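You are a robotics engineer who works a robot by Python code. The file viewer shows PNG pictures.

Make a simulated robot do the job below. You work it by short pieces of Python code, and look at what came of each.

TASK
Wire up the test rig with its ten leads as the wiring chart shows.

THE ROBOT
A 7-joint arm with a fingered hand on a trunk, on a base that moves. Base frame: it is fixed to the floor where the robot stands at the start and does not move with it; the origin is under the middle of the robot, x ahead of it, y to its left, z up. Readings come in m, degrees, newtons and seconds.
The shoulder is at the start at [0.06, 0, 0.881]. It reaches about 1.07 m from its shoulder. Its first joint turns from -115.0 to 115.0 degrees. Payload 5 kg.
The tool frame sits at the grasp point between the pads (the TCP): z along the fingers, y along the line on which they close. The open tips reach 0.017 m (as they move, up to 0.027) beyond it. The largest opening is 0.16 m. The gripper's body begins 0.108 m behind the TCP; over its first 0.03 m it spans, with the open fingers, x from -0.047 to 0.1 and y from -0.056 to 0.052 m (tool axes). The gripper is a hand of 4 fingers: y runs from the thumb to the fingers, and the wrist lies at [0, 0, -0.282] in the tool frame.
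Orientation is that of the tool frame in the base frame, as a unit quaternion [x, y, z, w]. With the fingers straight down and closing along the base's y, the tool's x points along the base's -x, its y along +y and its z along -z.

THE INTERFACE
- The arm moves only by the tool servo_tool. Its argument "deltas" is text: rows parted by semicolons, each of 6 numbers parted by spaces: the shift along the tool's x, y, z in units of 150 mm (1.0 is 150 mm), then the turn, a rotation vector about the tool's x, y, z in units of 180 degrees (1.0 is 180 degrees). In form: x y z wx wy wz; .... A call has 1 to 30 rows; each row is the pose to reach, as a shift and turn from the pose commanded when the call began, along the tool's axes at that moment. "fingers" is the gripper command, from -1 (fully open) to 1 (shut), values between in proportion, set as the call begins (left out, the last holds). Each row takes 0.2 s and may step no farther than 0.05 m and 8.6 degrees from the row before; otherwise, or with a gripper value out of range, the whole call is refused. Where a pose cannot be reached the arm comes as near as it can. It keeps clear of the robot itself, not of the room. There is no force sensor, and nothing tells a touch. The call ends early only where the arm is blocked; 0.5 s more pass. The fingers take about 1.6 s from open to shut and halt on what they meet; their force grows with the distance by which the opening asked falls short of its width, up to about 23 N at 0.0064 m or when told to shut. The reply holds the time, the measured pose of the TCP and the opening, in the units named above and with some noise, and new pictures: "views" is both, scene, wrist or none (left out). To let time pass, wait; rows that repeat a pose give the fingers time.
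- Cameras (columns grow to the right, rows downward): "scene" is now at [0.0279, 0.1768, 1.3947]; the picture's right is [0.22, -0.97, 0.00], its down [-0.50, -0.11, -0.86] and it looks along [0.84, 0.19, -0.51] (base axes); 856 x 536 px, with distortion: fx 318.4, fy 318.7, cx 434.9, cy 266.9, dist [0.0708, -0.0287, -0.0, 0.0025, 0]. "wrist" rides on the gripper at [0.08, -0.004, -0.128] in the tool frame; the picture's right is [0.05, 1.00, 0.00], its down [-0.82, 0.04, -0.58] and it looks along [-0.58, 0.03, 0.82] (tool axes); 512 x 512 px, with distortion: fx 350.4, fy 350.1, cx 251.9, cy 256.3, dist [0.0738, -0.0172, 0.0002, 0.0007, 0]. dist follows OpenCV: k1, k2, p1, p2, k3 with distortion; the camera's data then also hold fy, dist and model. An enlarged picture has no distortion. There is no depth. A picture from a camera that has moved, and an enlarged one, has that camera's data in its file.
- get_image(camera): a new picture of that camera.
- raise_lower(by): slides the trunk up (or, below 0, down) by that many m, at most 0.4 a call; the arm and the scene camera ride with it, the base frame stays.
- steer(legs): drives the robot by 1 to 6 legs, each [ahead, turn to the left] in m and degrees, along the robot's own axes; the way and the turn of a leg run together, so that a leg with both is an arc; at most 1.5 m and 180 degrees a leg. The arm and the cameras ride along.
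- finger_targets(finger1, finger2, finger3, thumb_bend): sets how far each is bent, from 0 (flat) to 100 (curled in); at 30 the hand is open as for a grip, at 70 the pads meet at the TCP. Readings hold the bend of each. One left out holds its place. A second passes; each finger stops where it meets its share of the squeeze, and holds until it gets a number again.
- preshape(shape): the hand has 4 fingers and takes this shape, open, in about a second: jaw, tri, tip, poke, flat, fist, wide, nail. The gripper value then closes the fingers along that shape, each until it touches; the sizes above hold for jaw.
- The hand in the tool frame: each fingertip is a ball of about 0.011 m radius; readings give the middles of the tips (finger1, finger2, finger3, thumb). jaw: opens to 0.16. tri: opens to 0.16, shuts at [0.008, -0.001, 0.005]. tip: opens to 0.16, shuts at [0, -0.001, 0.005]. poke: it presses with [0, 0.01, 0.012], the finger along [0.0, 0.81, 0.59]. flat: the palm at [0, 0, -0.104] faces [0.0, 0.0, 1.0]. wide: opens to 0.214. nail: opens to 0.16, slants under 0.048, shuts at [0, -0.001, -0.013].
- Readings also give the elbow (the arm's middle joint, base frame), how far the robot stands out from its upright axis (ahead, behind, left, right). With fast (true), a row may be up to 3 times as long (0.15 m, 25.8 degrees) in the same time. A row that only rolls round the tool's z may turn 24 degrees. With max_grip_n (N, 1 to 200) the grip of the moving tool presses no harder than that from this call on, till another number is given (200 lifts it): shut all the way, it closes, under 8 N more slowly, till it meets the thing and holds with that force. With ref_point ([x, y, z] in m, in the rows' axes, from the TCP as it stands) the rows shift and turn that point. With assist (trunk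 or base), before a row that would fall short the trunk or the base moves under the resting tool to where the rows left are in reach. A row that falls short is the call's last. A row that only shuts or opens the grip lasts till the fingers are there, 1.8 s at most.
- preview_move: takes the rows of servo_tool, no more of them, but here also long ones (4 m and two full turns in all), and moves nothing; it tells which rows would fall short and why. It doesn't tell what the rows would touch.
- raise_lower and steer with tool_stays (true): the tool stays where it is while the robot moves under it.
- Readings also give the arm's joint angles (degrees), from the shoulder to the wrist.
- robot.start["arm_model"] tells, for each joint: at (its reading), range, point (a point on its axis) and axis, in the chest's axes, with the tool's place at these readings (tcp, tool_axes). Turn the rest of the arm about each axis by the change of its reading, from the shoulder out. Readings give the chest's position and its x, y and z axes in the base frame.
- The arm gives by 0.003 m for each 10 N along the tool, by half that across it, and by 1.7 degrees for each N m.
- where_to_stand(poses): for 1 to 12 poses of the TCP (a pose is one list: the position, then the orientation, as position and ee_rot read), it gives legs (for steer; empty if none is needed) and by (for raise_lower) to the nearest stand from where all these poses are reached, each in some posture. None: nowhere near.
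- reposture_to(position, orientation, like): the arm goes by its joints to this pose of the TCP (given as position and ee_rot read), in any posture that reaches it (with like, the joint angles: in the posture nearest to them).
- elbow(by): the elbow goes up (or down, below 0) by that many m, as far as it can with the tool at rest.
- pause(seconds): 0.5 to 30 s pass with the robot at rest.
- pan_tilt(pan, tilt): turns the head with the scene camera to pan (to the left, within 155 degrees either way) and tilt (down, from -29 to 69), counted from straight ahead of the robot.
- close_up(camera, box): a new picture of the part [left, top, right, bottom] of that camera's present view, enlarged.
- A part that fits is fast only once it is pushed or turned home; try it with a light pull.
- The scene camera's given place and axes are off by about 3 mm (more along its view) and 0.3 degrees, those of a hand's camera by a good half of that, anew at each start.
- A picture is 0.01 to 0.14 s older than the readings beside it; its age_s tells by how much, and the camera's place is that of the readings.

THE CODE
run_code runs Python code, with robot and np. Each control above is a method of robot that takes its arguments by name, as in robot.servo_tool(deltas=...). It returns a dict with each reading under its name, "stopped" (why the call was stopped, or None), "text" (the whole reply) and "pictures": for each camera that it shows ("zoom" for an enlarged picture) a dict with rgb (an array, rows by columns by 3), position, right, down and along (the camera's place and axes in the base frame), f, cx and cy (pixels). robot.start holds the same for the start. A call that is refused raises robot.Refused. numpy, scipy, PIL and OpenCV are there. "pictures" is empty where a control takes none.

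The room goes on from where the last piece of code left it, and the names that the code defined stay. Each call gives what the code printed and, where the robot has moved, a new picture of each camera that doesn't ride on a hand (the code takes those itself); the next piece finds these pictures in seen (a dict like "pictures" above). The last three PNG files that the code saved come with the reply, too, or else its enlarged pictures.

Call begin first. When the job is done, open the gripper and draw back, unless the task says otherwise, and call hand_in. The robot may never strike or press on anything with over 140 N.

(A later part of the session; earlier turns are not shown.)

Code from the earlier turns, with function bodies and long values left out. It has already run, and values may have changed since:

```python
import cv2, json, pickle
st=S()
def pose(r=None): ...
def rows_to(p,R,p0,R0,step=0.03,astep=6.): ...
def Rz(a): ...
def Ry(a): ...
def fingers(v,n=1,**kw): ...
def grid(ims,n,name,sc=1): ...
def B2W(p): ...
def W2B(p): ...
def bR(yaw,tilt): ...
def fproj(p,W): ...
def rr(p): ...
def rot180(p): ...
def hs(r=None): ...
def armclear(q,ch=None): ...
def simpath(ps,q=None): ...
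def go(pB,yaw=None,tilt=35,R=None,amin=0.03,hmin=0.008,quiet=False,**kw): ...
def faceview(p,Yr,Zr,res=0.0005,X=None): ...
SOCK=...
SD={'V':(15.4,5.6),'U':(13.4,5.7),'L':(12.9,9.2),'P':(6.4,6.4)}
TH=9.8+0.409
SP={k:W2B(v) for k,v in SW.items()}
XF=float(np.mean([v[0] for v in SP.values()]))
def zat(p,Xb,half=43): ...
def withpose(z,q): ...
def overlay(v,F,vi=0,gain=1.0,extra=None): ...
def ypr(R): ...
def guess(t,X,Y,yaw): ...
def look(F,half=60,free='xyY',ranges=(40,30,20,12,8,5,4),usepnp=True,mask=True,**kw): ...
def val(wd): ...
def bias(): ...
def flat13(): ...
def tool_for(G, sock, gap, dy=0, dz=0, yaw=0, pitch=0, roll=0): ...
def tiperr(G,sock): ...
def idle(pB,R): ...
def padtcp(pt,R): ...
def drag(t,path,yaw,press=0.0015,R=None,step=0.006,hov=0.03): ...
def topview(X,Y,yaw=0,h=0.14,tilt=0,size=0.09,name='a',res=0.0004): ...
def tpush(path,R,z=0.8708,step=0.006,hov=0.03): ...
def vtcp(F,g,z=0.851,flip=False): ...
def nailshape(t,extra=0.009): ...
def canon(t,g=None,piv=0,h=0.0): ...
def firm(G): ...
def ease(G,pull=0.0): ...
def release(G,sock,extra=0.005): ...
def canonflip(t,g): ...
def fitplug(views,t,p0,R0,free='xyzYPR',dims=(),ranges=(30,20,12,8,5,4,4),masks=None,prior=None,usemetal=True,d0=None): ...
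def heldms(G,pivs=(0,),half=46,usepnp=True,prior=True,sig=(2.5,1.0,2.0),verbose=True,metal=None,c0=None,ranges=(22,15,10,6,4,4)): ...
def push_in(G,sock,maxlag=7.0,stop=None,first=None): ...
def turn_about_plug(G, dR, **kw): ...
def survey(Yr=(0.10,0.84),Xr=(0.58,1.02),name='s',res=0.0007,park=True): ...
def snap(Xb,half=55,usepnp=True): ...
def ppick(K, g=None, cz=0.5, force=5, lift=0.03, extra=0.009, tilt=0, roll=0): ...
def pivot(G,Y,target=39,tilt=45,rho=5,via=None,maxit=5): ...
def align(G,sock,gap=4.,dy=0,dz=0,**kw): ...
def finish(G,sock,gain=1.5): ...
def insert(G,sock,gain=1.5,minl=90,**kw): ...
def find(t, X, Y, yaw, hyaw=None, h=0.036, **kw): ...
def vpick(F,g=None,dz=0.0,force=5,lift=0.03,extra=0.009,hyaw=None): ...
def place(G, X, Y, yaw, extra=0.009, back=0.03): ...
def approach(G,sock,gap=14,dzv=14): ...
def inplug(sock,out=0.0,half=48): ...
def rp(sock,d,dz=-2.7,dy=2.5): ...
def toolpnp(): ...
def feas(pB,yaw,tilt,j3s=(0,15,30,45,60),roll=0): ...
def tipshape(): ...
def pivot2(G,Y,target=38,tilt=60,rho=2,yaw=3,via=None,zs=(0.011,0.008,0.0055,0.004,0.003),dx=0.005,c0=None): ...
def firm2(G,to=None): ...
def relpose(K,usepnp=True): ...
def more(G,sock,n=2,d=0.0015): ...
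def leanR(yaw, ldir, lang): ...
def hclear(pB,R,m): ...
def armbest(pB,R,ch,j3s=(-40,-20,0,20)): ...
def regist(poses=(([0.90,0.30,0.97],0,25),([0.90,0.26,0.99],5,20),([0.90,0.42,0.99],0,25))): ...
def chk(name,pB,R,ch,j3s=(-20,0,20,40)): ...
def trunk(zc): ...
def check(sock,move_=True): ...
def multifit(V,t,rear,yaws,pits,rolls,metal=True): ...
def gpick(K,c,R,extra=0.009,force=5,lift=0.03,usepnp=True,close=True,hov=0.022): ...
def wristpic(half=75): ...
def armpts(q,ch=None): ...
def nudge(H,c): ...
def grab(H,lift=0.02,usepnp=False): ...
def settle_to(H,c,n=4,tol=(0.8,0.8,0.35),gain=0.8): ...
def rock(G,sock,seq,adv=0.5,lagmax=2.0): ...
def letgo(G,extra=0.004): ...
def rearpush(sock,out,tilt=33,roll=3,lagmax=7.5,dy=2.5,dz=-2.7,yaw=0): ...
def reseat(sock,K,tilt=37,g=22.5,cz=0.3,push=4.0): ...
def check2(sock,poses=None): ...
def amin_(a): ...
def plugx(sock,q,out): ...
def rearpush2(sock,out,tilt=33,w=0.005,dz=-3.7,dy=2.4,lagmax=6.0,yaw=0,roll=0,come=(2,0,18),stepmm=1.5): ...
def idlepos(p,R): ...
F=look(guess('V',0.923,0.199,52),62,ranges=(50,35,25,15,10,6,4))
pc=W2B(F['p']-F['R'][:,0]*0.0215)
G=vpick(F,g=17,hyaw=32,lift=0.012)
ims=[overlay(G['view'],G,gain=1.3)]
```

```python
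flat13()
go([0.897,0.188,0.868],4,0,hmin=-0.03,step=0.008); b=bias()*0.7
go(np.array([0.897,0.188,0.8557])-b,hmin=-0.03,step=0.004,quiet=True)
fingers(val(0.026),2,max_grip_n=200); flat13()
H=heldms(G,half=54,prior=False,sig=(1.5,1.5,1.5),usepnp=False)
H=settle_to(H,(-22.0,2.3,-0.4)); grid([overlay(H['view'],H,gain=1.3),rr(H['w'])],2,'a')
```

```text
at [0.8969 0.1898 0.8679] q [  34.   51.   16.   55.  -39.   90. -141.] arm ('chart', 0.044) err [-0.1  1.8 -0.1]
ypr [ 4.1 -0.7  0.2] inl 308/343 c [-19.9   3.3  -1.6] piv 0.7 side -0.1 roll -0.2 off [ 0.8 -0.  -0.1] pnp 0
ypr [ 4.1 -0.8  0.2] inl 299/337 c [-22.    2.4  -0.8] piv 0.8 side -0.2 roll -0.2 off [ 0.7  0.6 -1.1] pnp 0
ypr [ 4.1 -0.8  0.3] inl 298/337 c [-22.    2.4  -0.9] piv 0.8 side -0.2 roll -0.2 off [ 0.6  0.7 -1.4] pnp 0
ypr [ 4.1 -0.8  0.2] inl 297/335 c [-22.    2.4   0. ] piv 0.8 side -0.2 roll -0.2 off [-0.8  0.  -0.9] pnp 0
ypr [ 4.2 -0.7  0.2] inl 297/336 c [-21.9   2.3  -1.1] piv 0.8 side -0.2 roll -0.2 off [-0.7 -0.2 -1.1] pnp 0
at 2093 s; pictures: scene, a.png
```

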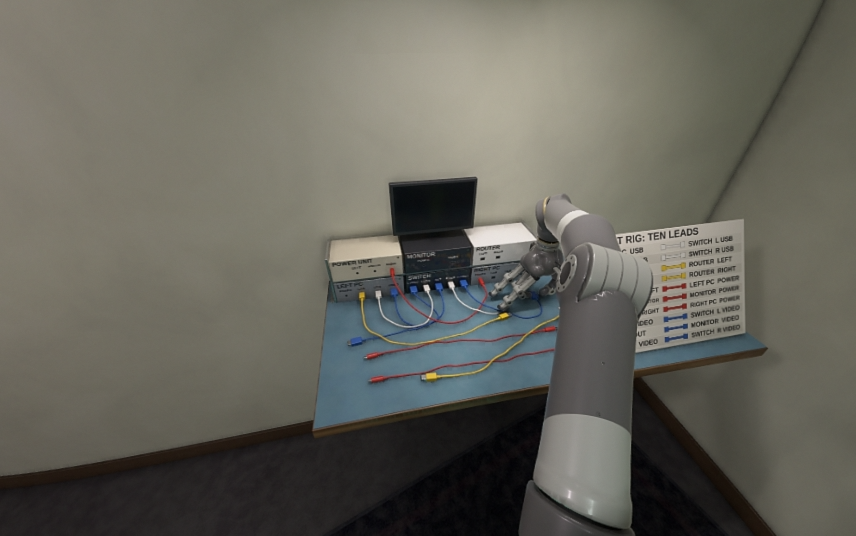

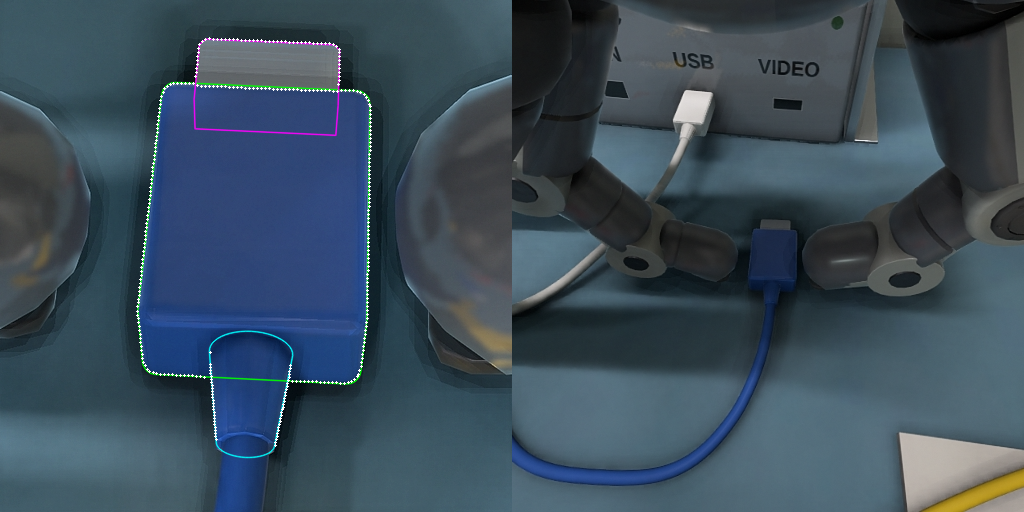

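```python
go(W2B(st.cp)+[0,0,0.0004],hmin=-0.03,quiet=True)
fingers(1,3,max_grip_n=5); hs()
go(W2B(st.cp)+[0,0,0.03],hmin=-0.03,step=0.006,quiet=True)
G=heldms(canon('V',22,0,-0.5),half=50,usepnp=False,sig=(1.5,1.5,1.5)); i0=overlay(G['view'],G,gain=1.2)
assert G['inl']>120 and abs(G['c'][0]+22)<1.5
G,ims=pivot(G,0.29,tilt=43,rho=0.5,maxit=0,via=[([0.90,0.26,0.96],0,10)]); grid([i0]+ims[:1]+[rr(G['w'])],3,'a')
```

```text
w 0.012 bend [14.0, 72.0, 18.0, 57.0] [[0.0302, 0.1109, -0.0041], [0.0, 0.015, -0.0117], [-0.0303, 0.1063, -0.001], [-0.0005, -0.0204, -0.0141]]
ypr [ 4.3  1.  -1.4] inl 235/247 c [-22.8   2.4   1.1] piv -0.9 side 0.0 roll 1.4 off [ 0.2 -0.2 -0.8] pnp 0
ypr [ 0.1 27.8 -1.2] inl 193/195 c [-25.3   2.4   0.5] piv 15.5 side -0.0 roll 1.5 off [ 1.2 -0.2  1.1] pnp 2
at 2105 s; pictures: scene, a.png
```

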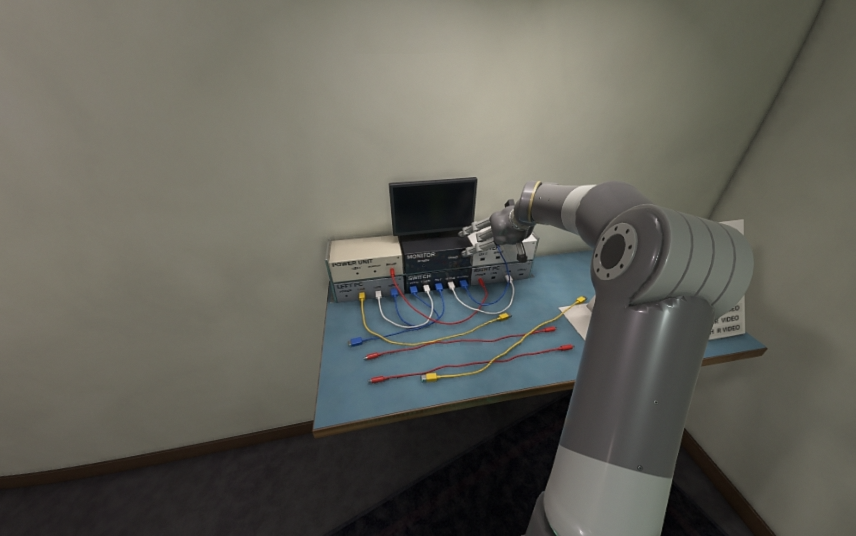

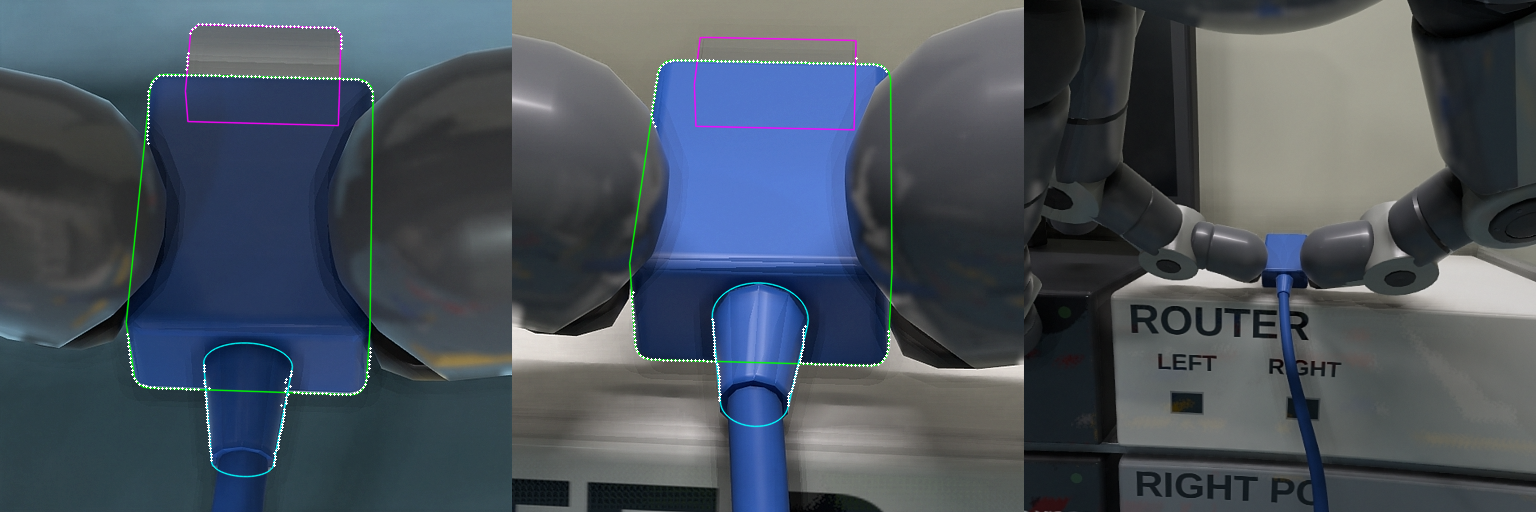

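```python
ims=[]
for d in ([0.003,0,-0.0008],[0.003,0,-0.0010]):
    go(W2B(st.cp)+d,step=0.001,hmin=-0.03,quiet=True); G=heldms(G,(0,6,12),c0=G['c'].copy(),sig=(1.5,1,1.2)); ims.append(overlay(G['view'],G,gain=1.1)); print(W2B(st.cp))
    if G['piv']>25 or G['c'][0]<-25.8: break
grid(ims,2,'a')
```

```text
ypr [ 0.1 18.1 -0.3] inl 172/175 c [-24.9   2.4   0.6] piv 25.0 side 0.0 roll 0.5 off [ 0.1 -0.3  0.5] pnp 2
[1.0045 0.29   1.0073]
at 2107 s; pictures: scene, a.png
```

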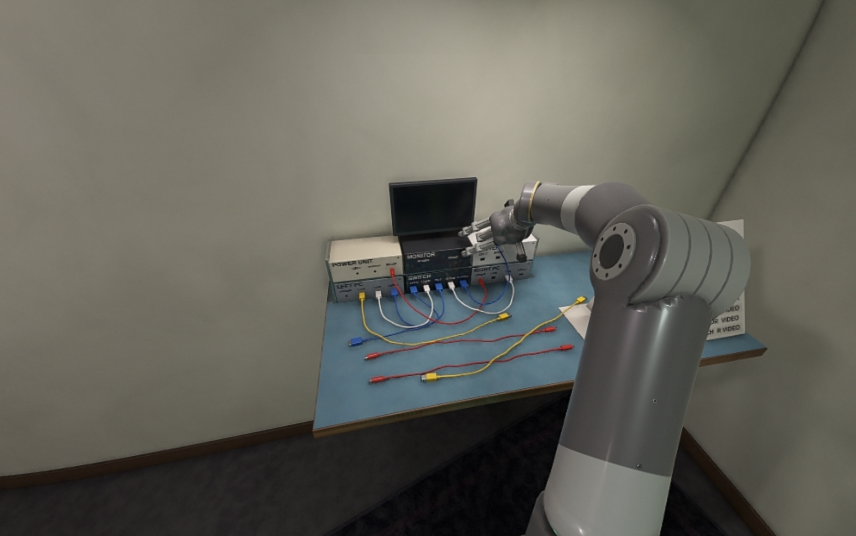

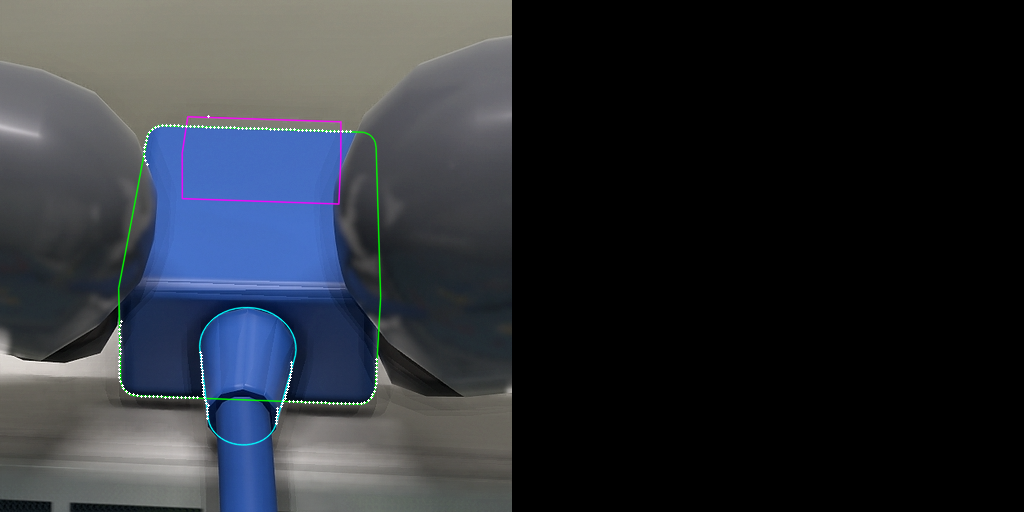

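```python
ims=[]
go(W2B(st.cp)+[0.0015,0,-0.0002],step=0.001,hmin=-0.03,quiet=True)
for f in (9,14,200):
    fingers(1,5,max_grip_n=f); G=heldms(G,(0,-4,4),c0=G['c'].copy(),sig=(1.5,1,1.2)); ims.append(overlay(G['view'],G,gain=1.1)); hs()
    if G['c'][0]<-25.8 or G['inl']<90: break
grid(ims,3,'a')
```

```text
ypr [ 0.6 17.9 -0.1] inl 167/169 c [-24.8   2.5   0.6] piv 25.2 side 0.1 roll 0.3 off [-0.1 -0.3  0.6] pnp 2
w 0.0118 bend [24.0, 72.0, 27.0, 57.0] [[0.0306, 0.0982, 0.0035], [0.0002, 0.0154, -0.012], [-0.0301, 0.0952, 0.0041], [-0.0005, -0.0204, -0.0141]]
ypr [ 0.7 17.8 -0.1] inl 166/168 c [-25.    2.5   0.8] piv 25.3 side 0.2 roll 0.2 off [ 0.1 -0.2  0.5] pnp 2
w 0.0107 bend [24.0, 72.0, 27.0, 57.0] [[0.0306, 0.0982, 0.0035], [0.0002, 0.0154, -0.012], [-0.0301, 0.0952, 0.0041], [-0.0005, -0.0204, -0.0141]]
ypr [ 0.7 17.7 -0.1] inl 159/160 c [-24.9   2.3   0.9] piv 25.4 side 0.2 roll 0.1 off [-0.3 -0.3  1. ] pnp 2
w 0.0096 bend [24.0, 72.0, 27.0, 57.0] [[0.0306, 0.0982, 0.0035], [0.0005, 0.0149, -0.0113], [-0.0301, 0.0952, 0.0041], [-0.0002, -0.0206, -0.0118]]
at 2112 s; pictures: scene, a.png
```

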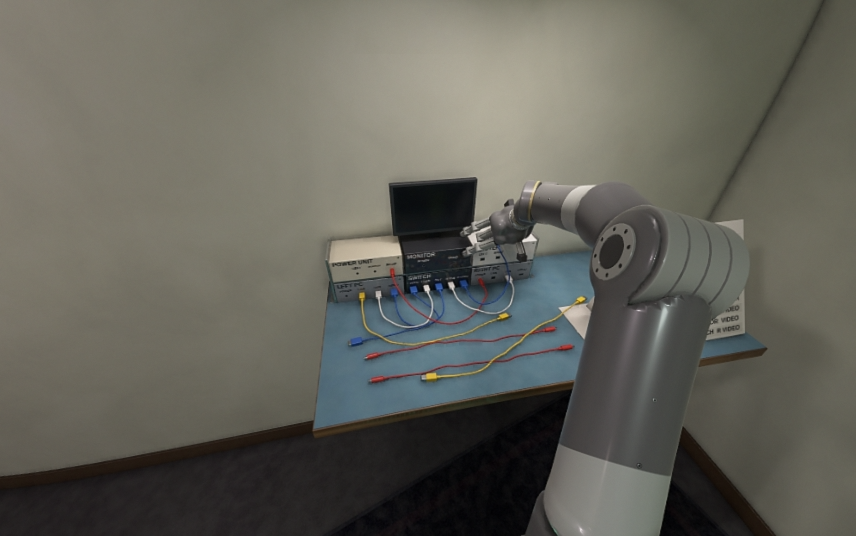

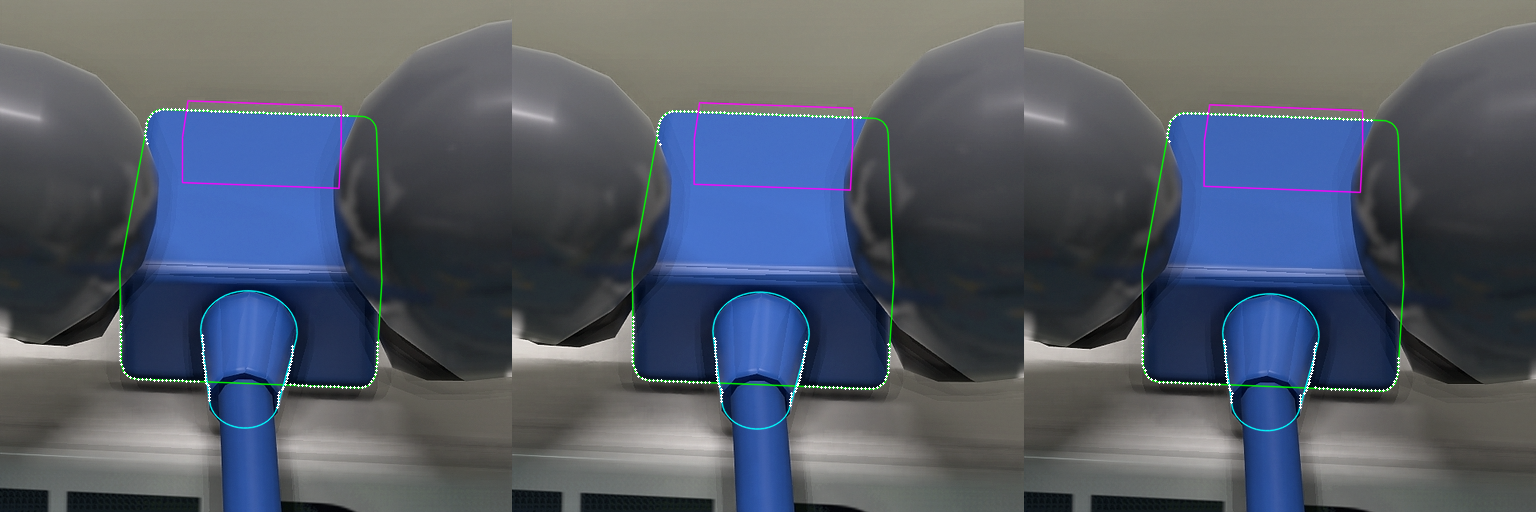

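```python
p=W2B(st.cp); go([p[0]-0.003,p[1],1.02],step=0.003,hmin=-0.03,quiet=True); go([XF-0.045,p[1],1.015],step=0.012,hmin=-0.03,quiet=True); flat13()
go([0.935,0.25,0.97],0,25,step=0.012,hmin=-0.01)
G=heldms(G,(0,-4),sig=(1.2,1,1.2))
for pit in (-2.5,0):
  for gap in (6,0,-6,-9):
    p,R=tool_for(G,'RP_V',gap,pitch=pit,yaw=1); q,e,a,h=simpath(rows_to(B2W(p),R,st.cp,st.cR,0.01,3)); print(pit,gap,idle(p,R),a,h,q.round(0))
p,R=tool_for(G,'RP_V',10,dy=28,dz=33,pitch=-1.5,yaw=1); go(p,R=R,step=0.012,hmin=-0.02)
G=heldms(G,(0,-4),sig=(1.2,1,1.2)); grid([overlay(G['view'],G,gain=1.3),rr(G['w'])],2,'a')
```

```text
at [0.9345 0.2502 0.9698] q [  42.   32.   26.   79.  -20.   56. -125.] arm ('chart', 0.08) err [-0.5  0.2 -0.2]
ypr [0.4 0.4 0.8] inl 158/160 c [-25.    2.2   1.1] piv 25.0 side 0.6 roll -0.8 off [ 0.2 -0.7 -1.1] pnp 2
-2.5 6 finger3 to face 9.4 mm, finger1 over bench 17.4 mm ('chart', 0.014) ('rig', 0.009) [  42.   44.   23.   71.  -23.   55. -128.]
-2.5 0 finger3 to face 3.4 mm, finger1 over bench 17.4 mm ('chart', 0.017) ('rig', 0.003) [  41.   45.   23.   69.  -23.   56. -128.]
-2.5 -6 finger3 to face -2.6 mm, finger1 over bench 17.4 mm ('chart', 0.022) ('rig', -0.003) [  40.   45.   23.   68.  -24.   57. -128.]
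-2.5 -9 finger3 to face -5.6 mm, finger1 over bench 17.4 mm ('chart', 0.024) ('rig', -0.006) [  40.   46.   22.   67.  -24.   57. -128.]
0 6 finger3 to face 10.6 mm, finger1 over bench 14.5 mm ('chart', 0.008) ('table', 0.01) [  43.   43.   24.   74.  -21.   50. -128.]
0 0 finger3 to face 4.6 mm, finger1 over bench 14.5 mm ('chart', 0.013) ('rig', 0.005) [  43.   43.   24.   73.  -21.   51. -128.]
0 -6 finger3 to face -1.4 mm, finger1 over bench 14.5 mm ('chart', 0.017) ('rig', -0.001) [  42.   44.   24.   71.  -21.   52. -128.]
0 -9 finger3 to face -4.4 mm, finger1 over bench 14.5 mm ('chart', 0.019) ('rig', -0.004) [  42.   45.   24.   70.  -22.   52. -128.]
at [0.9501 0.2175 0.909 ] q [  41.   39.   24.   75.  -22.   54. -126.] arm ('chart', 0.037) err [ 0.8  1.  -0.7]
ypr [ 1.2 -1.  -0.3] inl 198/200 c [-25.4   2.2   1.3] piv 24.7 side 0.6 roll -0.8 off [-1.1 -1.5 -0.1] pnp 2
at 2122 s; pictures: scene, a.png
```

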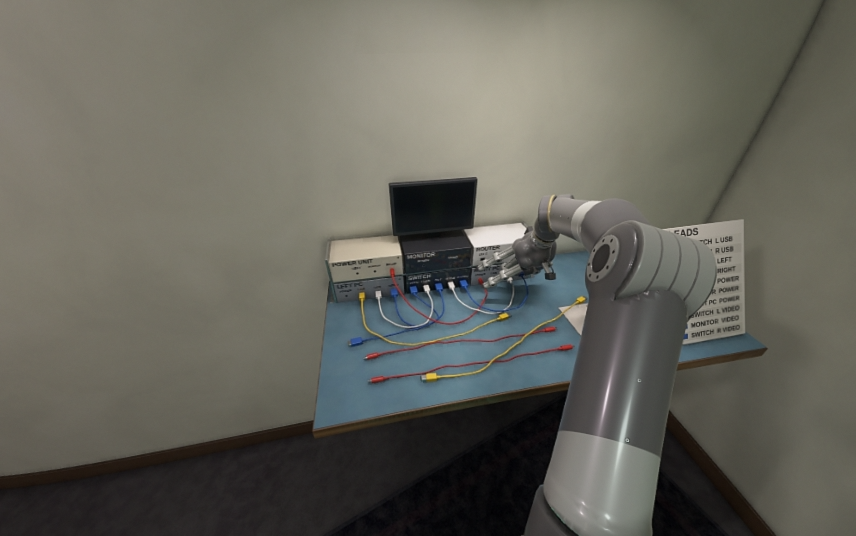

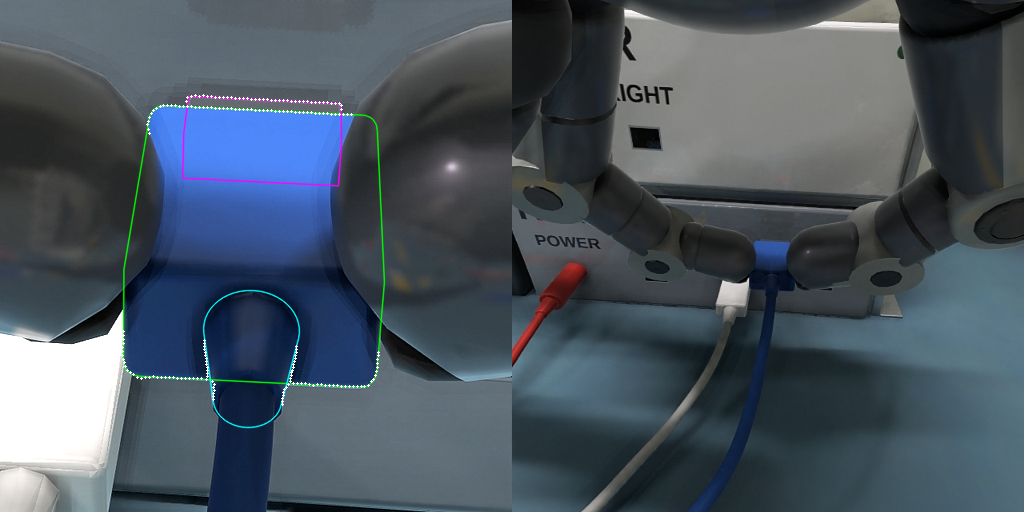

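```python
kw=dict(pitch=-1.5,yaw=0.8,roll=-0.5)
p,R=tool_for(G,'RP_V',5,dy=6,dz=8,**kw); go(p,R=R,step=0.008,hmin=-0.03)
G=align(G,'RP_V',gap=3,**kw); print(idle(W2B(st.cp),st.cR),armclear(st.r['joint angles']))
ims=[overlay(G['view'],G,gain=1.3)]
e=tiperr(G,'RP_V')
if abs(e[1])<0.5 and abs(e[2])<0.5:
    G=push_in(G,'RP_V',maxlag=3.0,stop=5.5); ims.append(overlay(G['view'],G,gain=1.3)); print(idle(W2B(G['tool'][0]),st.cR))
grid(ims+[rr(G['w'])],3,'a')
```

```text
at [0.9542 0.1952 0.8843] q [  41.   43.   23.   73.  -22.   53. -127.] arm ('chart', 0.02) err [ 0.2  0.5 -0.6]
ypr [ 0.9 -1.  -0.3] inl 198/205 c [-25.6   2.3   1.7] piv 24.2 side 0.7 roll -1.1 off [ 0.3 -0.5 -1.2] pnp 1
  tip [-1.58  0.54 -1.16]
ypr [ 0.9 -1.2 -0.2] inl 197/205 c [-25.7   2.3   1.6] piv 24.3 side 0.7 roll -1.1 off [-0.1 -0.2 -3.4] pnp 1
  tip [-1.91  0.48 -2.54]
ypr [ 1.  -1.2 -0.2] inl 193/203 c [-25.7   2.3   1.6] piv 24.4 side 0.8 roll -1.1 off [-0.  -1.3 -0.9] pnp 1
  tip [-1.87 -1.01  2.05]
finger3 to face 5.7 mm, finger1 over bench 18.6 mm ('chart', 0.019)
at 2127 s; pictures: scene, a.png
```

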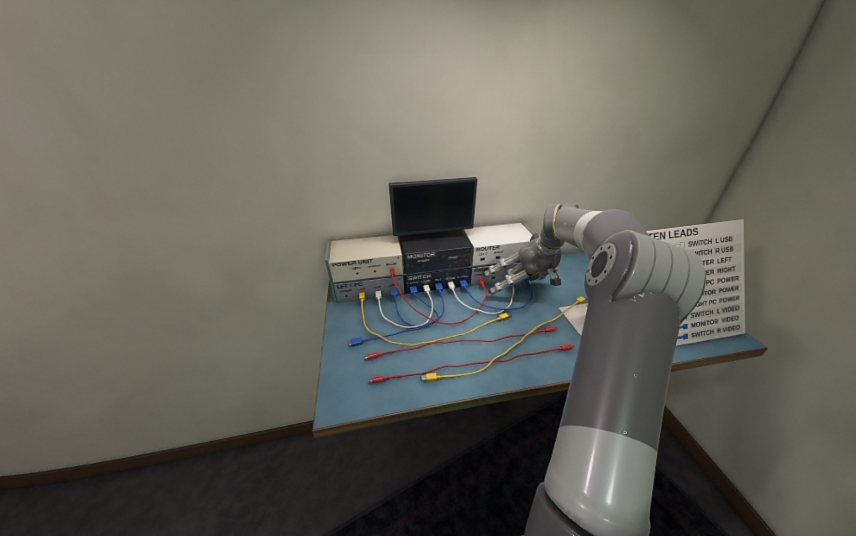

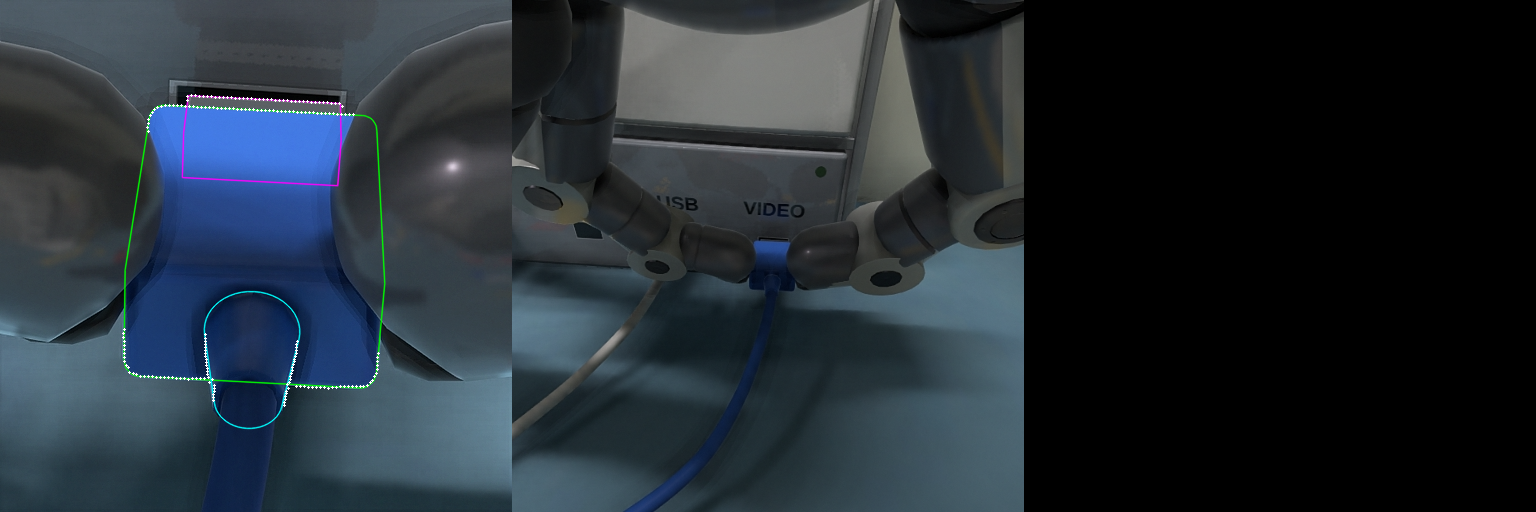

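```python
G2=heldms(G,usepnp=False,half=36,sig=(0.7,0.7,0.7),ranges=(12,8,6,4,4)); print(tiperr(G2,'RP_V'))
v=G2['view']; im=overlay(v,G2,gain=1.5)
for hw,hh,col in ((7.5,2.8,(255,255,0)),):
    P=np.array([B2W(SP['RP_V']+np.array([0,a*hw,b*hh])/1000) for a,b in((1,1),(-1,1),(-1,-1),(1,-1))]); uv=fproj(v,P); print(uv)
    cv2.polylines(im,[np.round(uv*16).astype(np.int32)],True,col,1,cv2.LINE_AA,4)
z=rot180(withpose(zat(G2['w'],SP['RP_V']+[0,0,0.002],24),G2['w']))
grid([im,np.clip(z['rgb']*1.8,0,255).astype(np.uint8)],2,'a')
```

```text
ypr [ 0.9 -1.3 -0.3] inl 249/261 c [-25.5   2.3   1.5] piv 24.4 side 0.7 roll -1.1 off [-0.  -1.2 -0.7] pnp 0
[-2.0416 -0.9704  2.3481]
[[152.9131  45.3123]
 [356.0909  58.2371]
 [351.0306 123.598 ]
 [151.0641 110.7785]]
at 2127 s; pictures: scene, a.png
```

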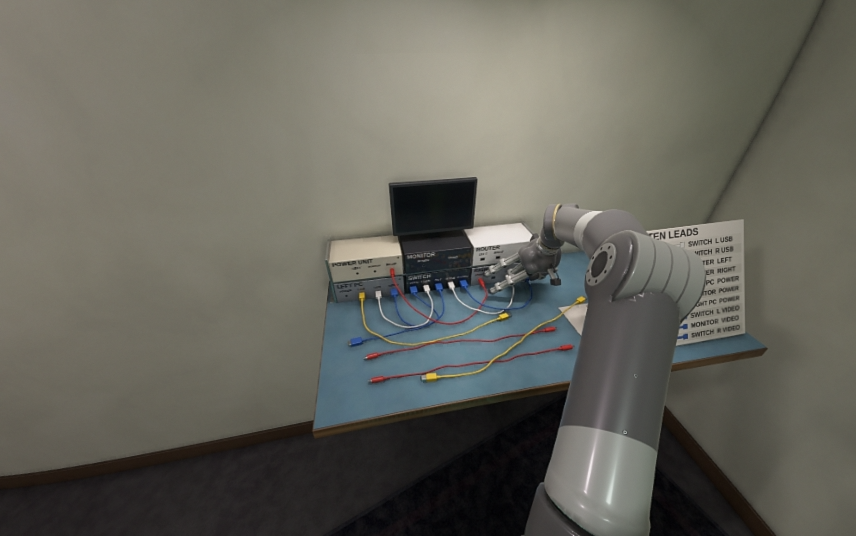

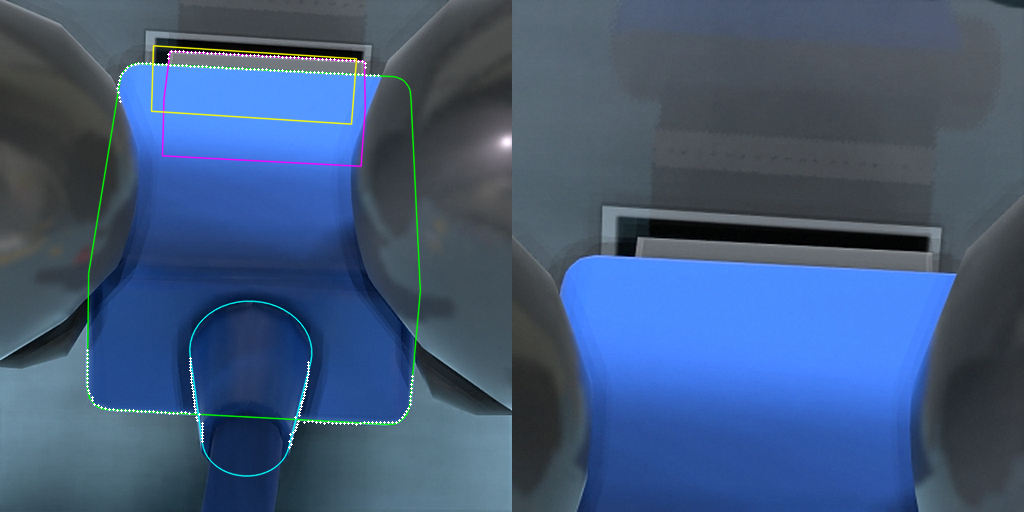

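```python
tip=G2['p']+G2['R'][:,0]*0.009
print(fproj(v,np.array([tip,tip+G2['R'][:,2]*0.0023,B2W(SP['RP_V']),B2W(SP['RP_V']+[0,0,0.0028]),B2W(SP['RP_V']+[-0.002,0,0.0028])])))
print(SP['RP_V'],W2B(tip),W2B(v['position']),G2['d'])
```

```text
[[266.0593  71.5335]
 [267.488   43.6166]
 [252.6844  84.7367]
 [254.4243  51.7697]
 [253.1172  65.0196]]
[0.9933 0.1869 0.8747] [0.9913 0.1859 0.877 ] [0.8328 0.1834 0.9665] {'L': 27, 'W': 20.0, 'H': 11, 'ML': 9.0, 'MW': 14, 'MH': 4.6}
at 2127 s; pictures: none, as the robot has not moved
```

```python
def rimoff(v,k,keep=0.9,rng=2.5,res=0.1):
    c=SP[k]; h=(11+rng)/1000+1e-9
    im=faceview(v,(c[1]-h,c[1]+h),(c[2]-h,c[2]+h),res/1000,c[0])[...,0].astype(np.float32)
    n=int(11/res); yy,xx=np.mgrid[-n:n+1,-n:n+1]*res; w_,hh=SD[SOCK[k][0]]
    d=np.maximum(np.abs(xx)-w_/2,np.abs(yy)-hh/2); m=(yy<-hh/2+keep)
    a=np.exp(-((d-0.35)/0.25)**2)*m; b=(np.exp(-((d+0.3)/0.25)**2)+np.exp(-((d-1.1)/0.25)**2))*m
    T=(a/a.sum()-b/b.sum()).astype(np.float32); s=cv2.matchTemplate(np.log(im+20),T,cv2.TM_CCORR); i,j=np.unravel_index(s.argmax(),s.shape)
    return np.array([0,h*1000-(j+n)*res,h*1000-(i+n)*res]),float(s.max())
def rimtip(G,k):
    H=heldms(G,usepnp=False,half=40,sig=(0.7,0.7,0.7),ranges=(12,8,6,4,4),verbose=False); o,s=rimoff(H['view'],k); e=tiperr(H,k)-o
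    print('rim',np.round(o,2),'%.2f'%s,'tip',np.round(e,2),'ypr',ypr(H['R']),'c',np.round(H['c'],1),'piv %.1f'%H['piv'],'off',np.round(H['off'],1)); return H,e
print(SD, rimoff(v,'RP_V'))
go(W2B(st.cp)+[0.0005,0.0006,-0.0016],hmin=-0.03,quiet=True); G,e=rimtip(G2,'RP_V')
if np.abs(e[1:]).max()>0.35 and np.abs(e[1:]).max()<1.5:
    go(W2B(st.cp)-np.array([0,e[1],e[2]])*0.0008,hmin=-0.03,quiet=True); G,e=rimtip(G,'RP_V')
grid([overlay(G['view'],G,gain=1.5)],1,'a')
```

```text
{'V': (15.4, 5.6), 'U': (13.4, 5.7), 'L': (12.9, 9.2), 'P': (6.4, 6.4)} (array([ 0. , -0.3,  0.6]), 0.6380972862243652)
rim [ 0.  -0.1 -1.3] 0.63 tip [-1.22  0.25  0.09] ypr [ 0.9 -1.2 -0.2] c [-25.5   2.3   1.5] piv 24.3 off [ 0.3 -0.7 -2.6]
at 2128 s; pictures: scene, a.png
```

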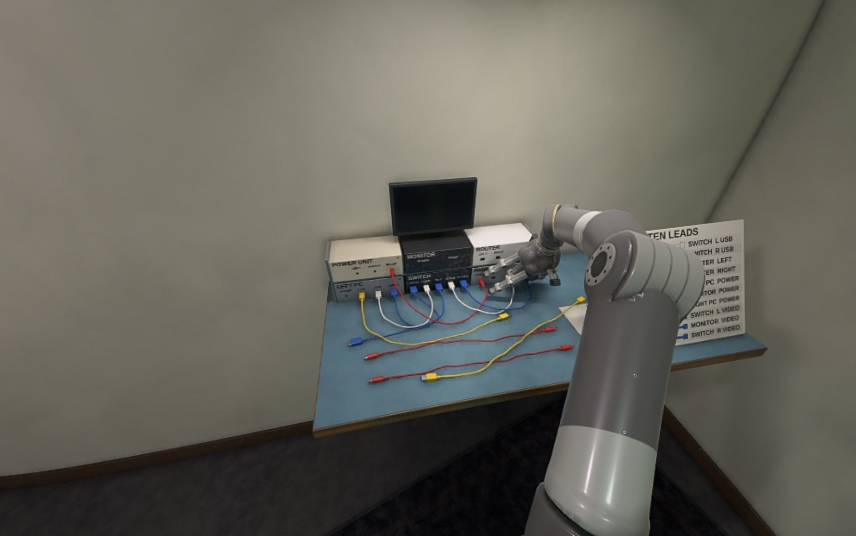

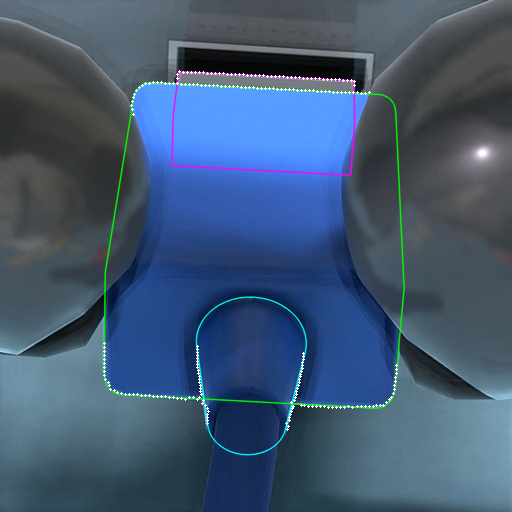

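```python
def pstep(G,sock,d,n=1):
    for i in range(n):
        go(W2B(st.cp)+np.array(d)/1000,step=0.001,hmin=-0.03,quiet=True); c0=G['c'].copy()
        G=heldms(G,verbose=False,usepnp=False,c0=c0,sig=(1,0.7,0.7),ranges=(12,8,6,4,4)); t2=W2B(pose()[0]-st.cp)*1000
        print('tip',np.round(tiperr(G,sock),1),'ypr',ypr(G['R']),'off',np.round(G['off'],1),np.round(t2,1),'c',np.round(G['c'],1),'piv %.1f'%G['piv'],idle(W2B(G['tool'][0]),G['tool'][1])[:24])
    return G
G=pstep(G,'RP_V',[2.5,-0.1,0],2); G=pstep(G,'RP_V',[1.5,0,0],2); grid([overlay(G['view'],G,gain=1.5),rr(G['w'])],2,'a')
```

```text
tip [1.8 0.8 0.4] ypr [ 1.  -1.2 -0.3] off [ 0.6 -0.  -0.9] [ 0.3 -1.1 -0.6] c [-25.7   2.3   1.7] piv 24.4 finger3 to face 2.2 mm, 
tip [4. 1. 0.] ypr [ 1.3 -0.4  0. ] off [-0.3  0.1 -1.1] [-1.2  0.9 -0.8] c [-26.3   2.3   2.3] piv 23.6 finger3 to face 1.0 mm, 
tip [3.9 1.  0. ] ypr [ 1.3 -0.8 -0. ] off [-1.6  0.  -1.2] [-2.5  0.8 -0.8] c [-26.    2.2   2. ] piv 23.9 finger3 to face 0.8 mm, 
tip [3.7 0.  0.1] ypr [ 1.  -1.3 -0.2] off [-2.8 -0.7 -1.2] [-1.3  1.4 -0.9] c [-25.5   2.2   1.5] piv 24.4 finger3 to face 0.1 mm,
at 2133 s; pictures: scene, a.png
```

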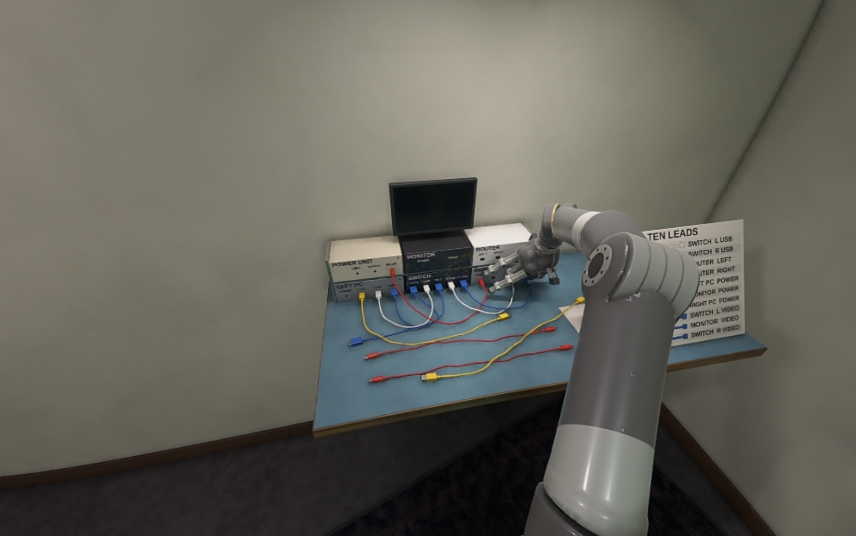

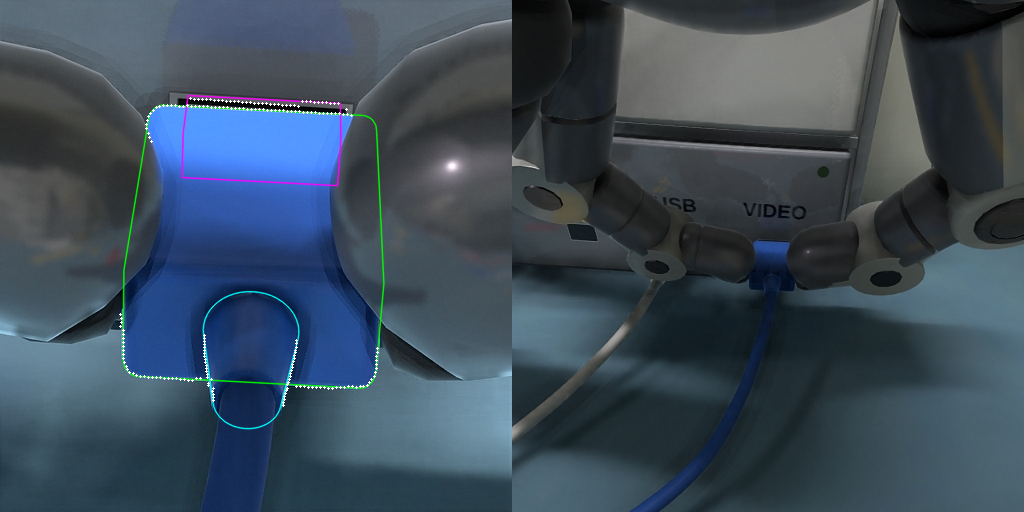

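```python
def ystep(G,sock,yw,adv,pt=0):
    pv=B2W(SP[sock]+[0.002,0,0]); dR=Rz(TH)@Rz(yw)@Ry(-pt)@Rz(-TH); p=pv+dR@(st.cp-pv)+B2W([adv/1000,0,0])
    go(W2B(p),R=dR@st.cR,step=0.001,astep=0.7,hmin=-0.03,quiet=True); c0=G['c'].copy()
    G=heldms(G,verbose=False,usepnp=False,c0=c0,sig=(1,0.7,0.7),ranges=(12,8,6,4,4),metal=False); t2=W2B(pose()[0]-st.cp)*1000
    print('tip',np.round(tiperr(G,sock),1),'ypr',ypr(G['R']),'off',np.round(G['off'],1),np.round(t2,1),'c',np.round(G['c'],1),'piv %.1f'%G['piv'],idle(W2B(G['tool'][0]),G['tool'][1])[:24],armclear(st.r['joint angles']))
    return G
for yw,adv in ((1,0),(1,0.5),(0.7,1.0)): G=ystep(G,'RP_V',yw,adv)
grid([overlay(G['view'],G,gain=1.5),rr(G['w'])],2,'a')
```

```text
tip [ 4.4  1.4 -1.3] ypr [ 1.8 -1.1  0.2] off [-2.3  0.6 -2.5] [-1.   1.6 -0.9] c [-25.8   2.2   1.8] piv 24.0 finger3 to face 1.2 mm,  ('chart', 0.022)
tip [ 4.7 -0.5  0. ] ypr [ 3.  -1.8  0.2] off [-2.5 -1.5 -0.8] [-1.3  0.8 -0.5] c [-25.8   2.2   1.8] piv 24.8 finger3 to face 3.5 mm,  ('chart', 0.02)
tip [ 5.3  1.  -0.2] ypr [ 3.4 -2.7  0.1] off [-2.6  0.2 -0.6] [-2.   0.9 -0.1] c [-25.6   2.2   1.6] piv 25.5 finger3 to face 3.6 mm,  ('chart', 0.02)
at 2136 s; pictures: scene, a.png
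```

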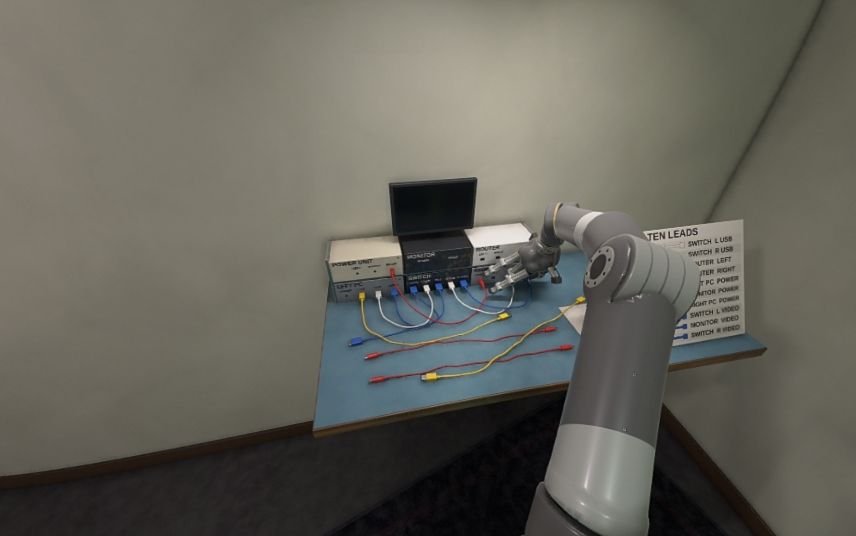

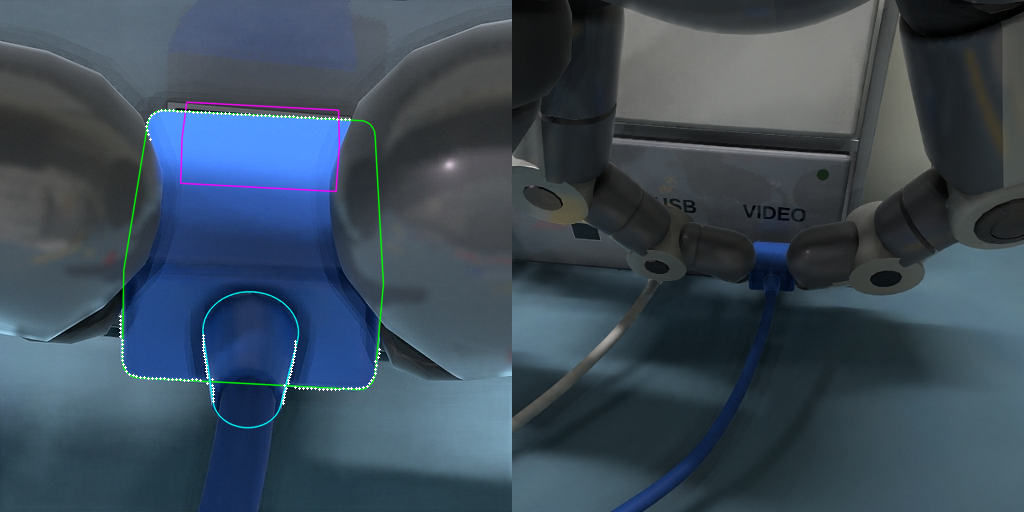

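```python
for yw,adv,pt in ((0,0.5,1.5),(-0.7,0.8,0.5),(0.7,0.8,0)): 
    G=ystep(G,'RP_V',yw,adv,pt)
    if G['piv']>29 or G['c'][0]>-23: break
grid([overlay(G['view'],G,gain=1.5),rr(G['w'])],2,'a')
```

```text
tip [ 5.2  2.2 -0.6] ypr [ 3.8 -0.1 -0.3] off [-3.2  1.1 -2. ] [-3.1  0.5 -1.5] c [-25.5   2.2   1.5] piv 24.8 finger3 to face 5.5 mm,  ('chart', 0.016)
tip [ 5.7  1.4 -0.3] ypr [ 3.  -0.3 -0. ] off [-3.1  0.5 -1.5] [-3.5  0.6 -1.2] c [-25.1   2.2   1.3] piv 25.2 finger3 to face 2.8 mm,  ('chart', 0.017)
tip [ 5.   1.3 -0.8] ypr [ 3.6 -0.7 -0.1] off [-4.1  0.4 -2.1] [-4.5 -0.   0.4] c [-24.7   2.1   1. ] piv 25.6 finger3 to face 4.7 mm,  ('chart', 0.015)
at 2140 s; pictures: scene, a.png
```

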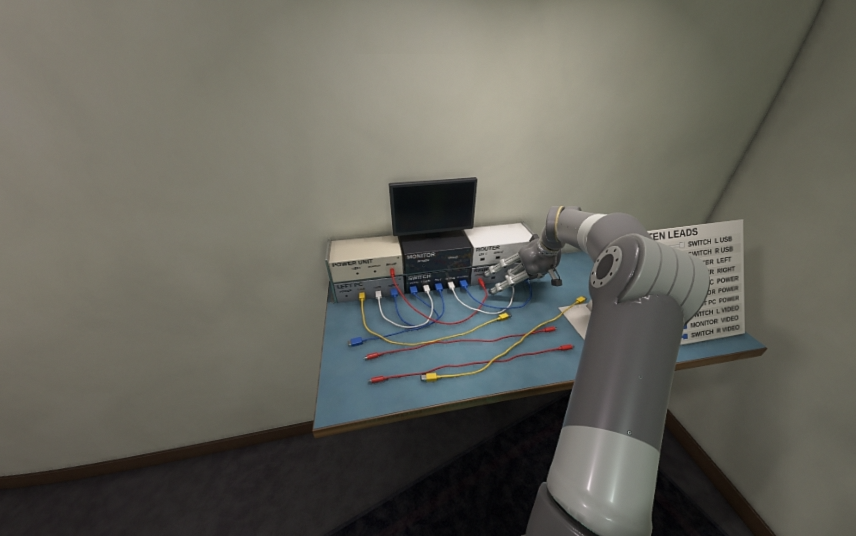

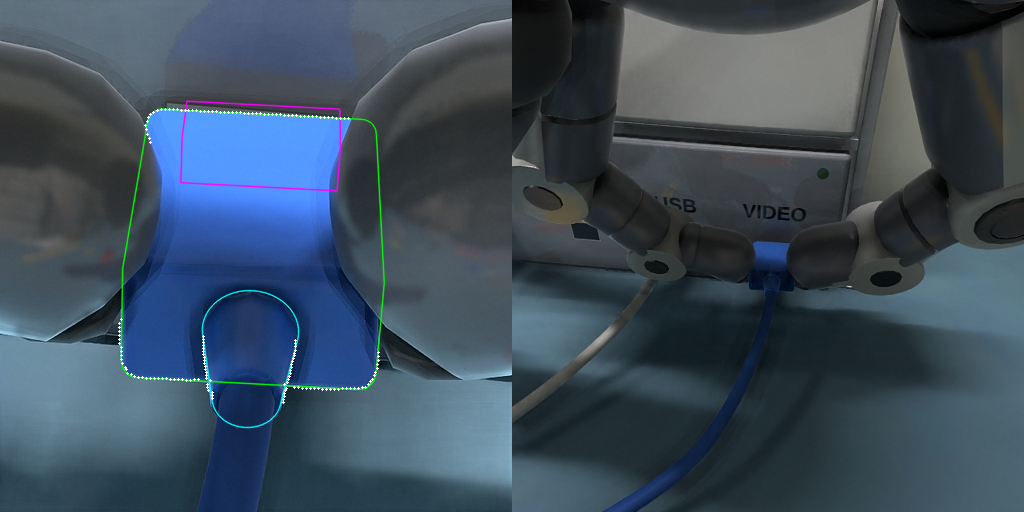

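```python
for yw,adv,pt in ((-1.2,0.3,0),(-0.3,0.8,-0.3),(0.5,0.8,0),(-0.4,0.8,0)): 
    G=ystep(G,'RP_V',yw,adv,pt)
    if G['piv']>29 or G['c'][0]>-22.5: break
grid([overlay(G['view'],G,gain=1.5),rr(G['w'])],2,'a')
```

```text
tip [4.6 2.2 0.4] ypr [ 2.8 -0.4  0.1] off [-4.7  1.2 -1.2] [-4.9  0.5  0.2] c [-24.5   2.2   0.8] piv 25.5 finger3 to face 3.0 mm,  ('chart', 0.017)
tip [6.2 1.4 0.6] ypr [ 2.8 -1.2  0.4] off [-3.2  0.3 -0.8] [-3.1  0.5 -1.5] c [-23.8   2.1   0.7] piv 26.3 finger3 to face -1.0 mm, ('chart', 0.018)
tip [5.9 0.8 2.1] ypr [ 3.  -1.9  0.5] off [-4.1 -0.3  1. ] [-3.5  0.6 -1.1] c [-23.6   2.1   0.6] piv 26.8 finger3 to face -0.5 mm, ('chart', 0.018)
tip [6.  0.9 2.1] ypr [ 3.  -2.1  0.4] off [-4.7 -0.3  1.1] [-3.8  0.6  0.8] c [-23.5   2.1   0.6] piv 27.0 finger3 to face -0.6 mm, ('chart', 0.018)
at 2144 s; pictures: scene, a.png
```

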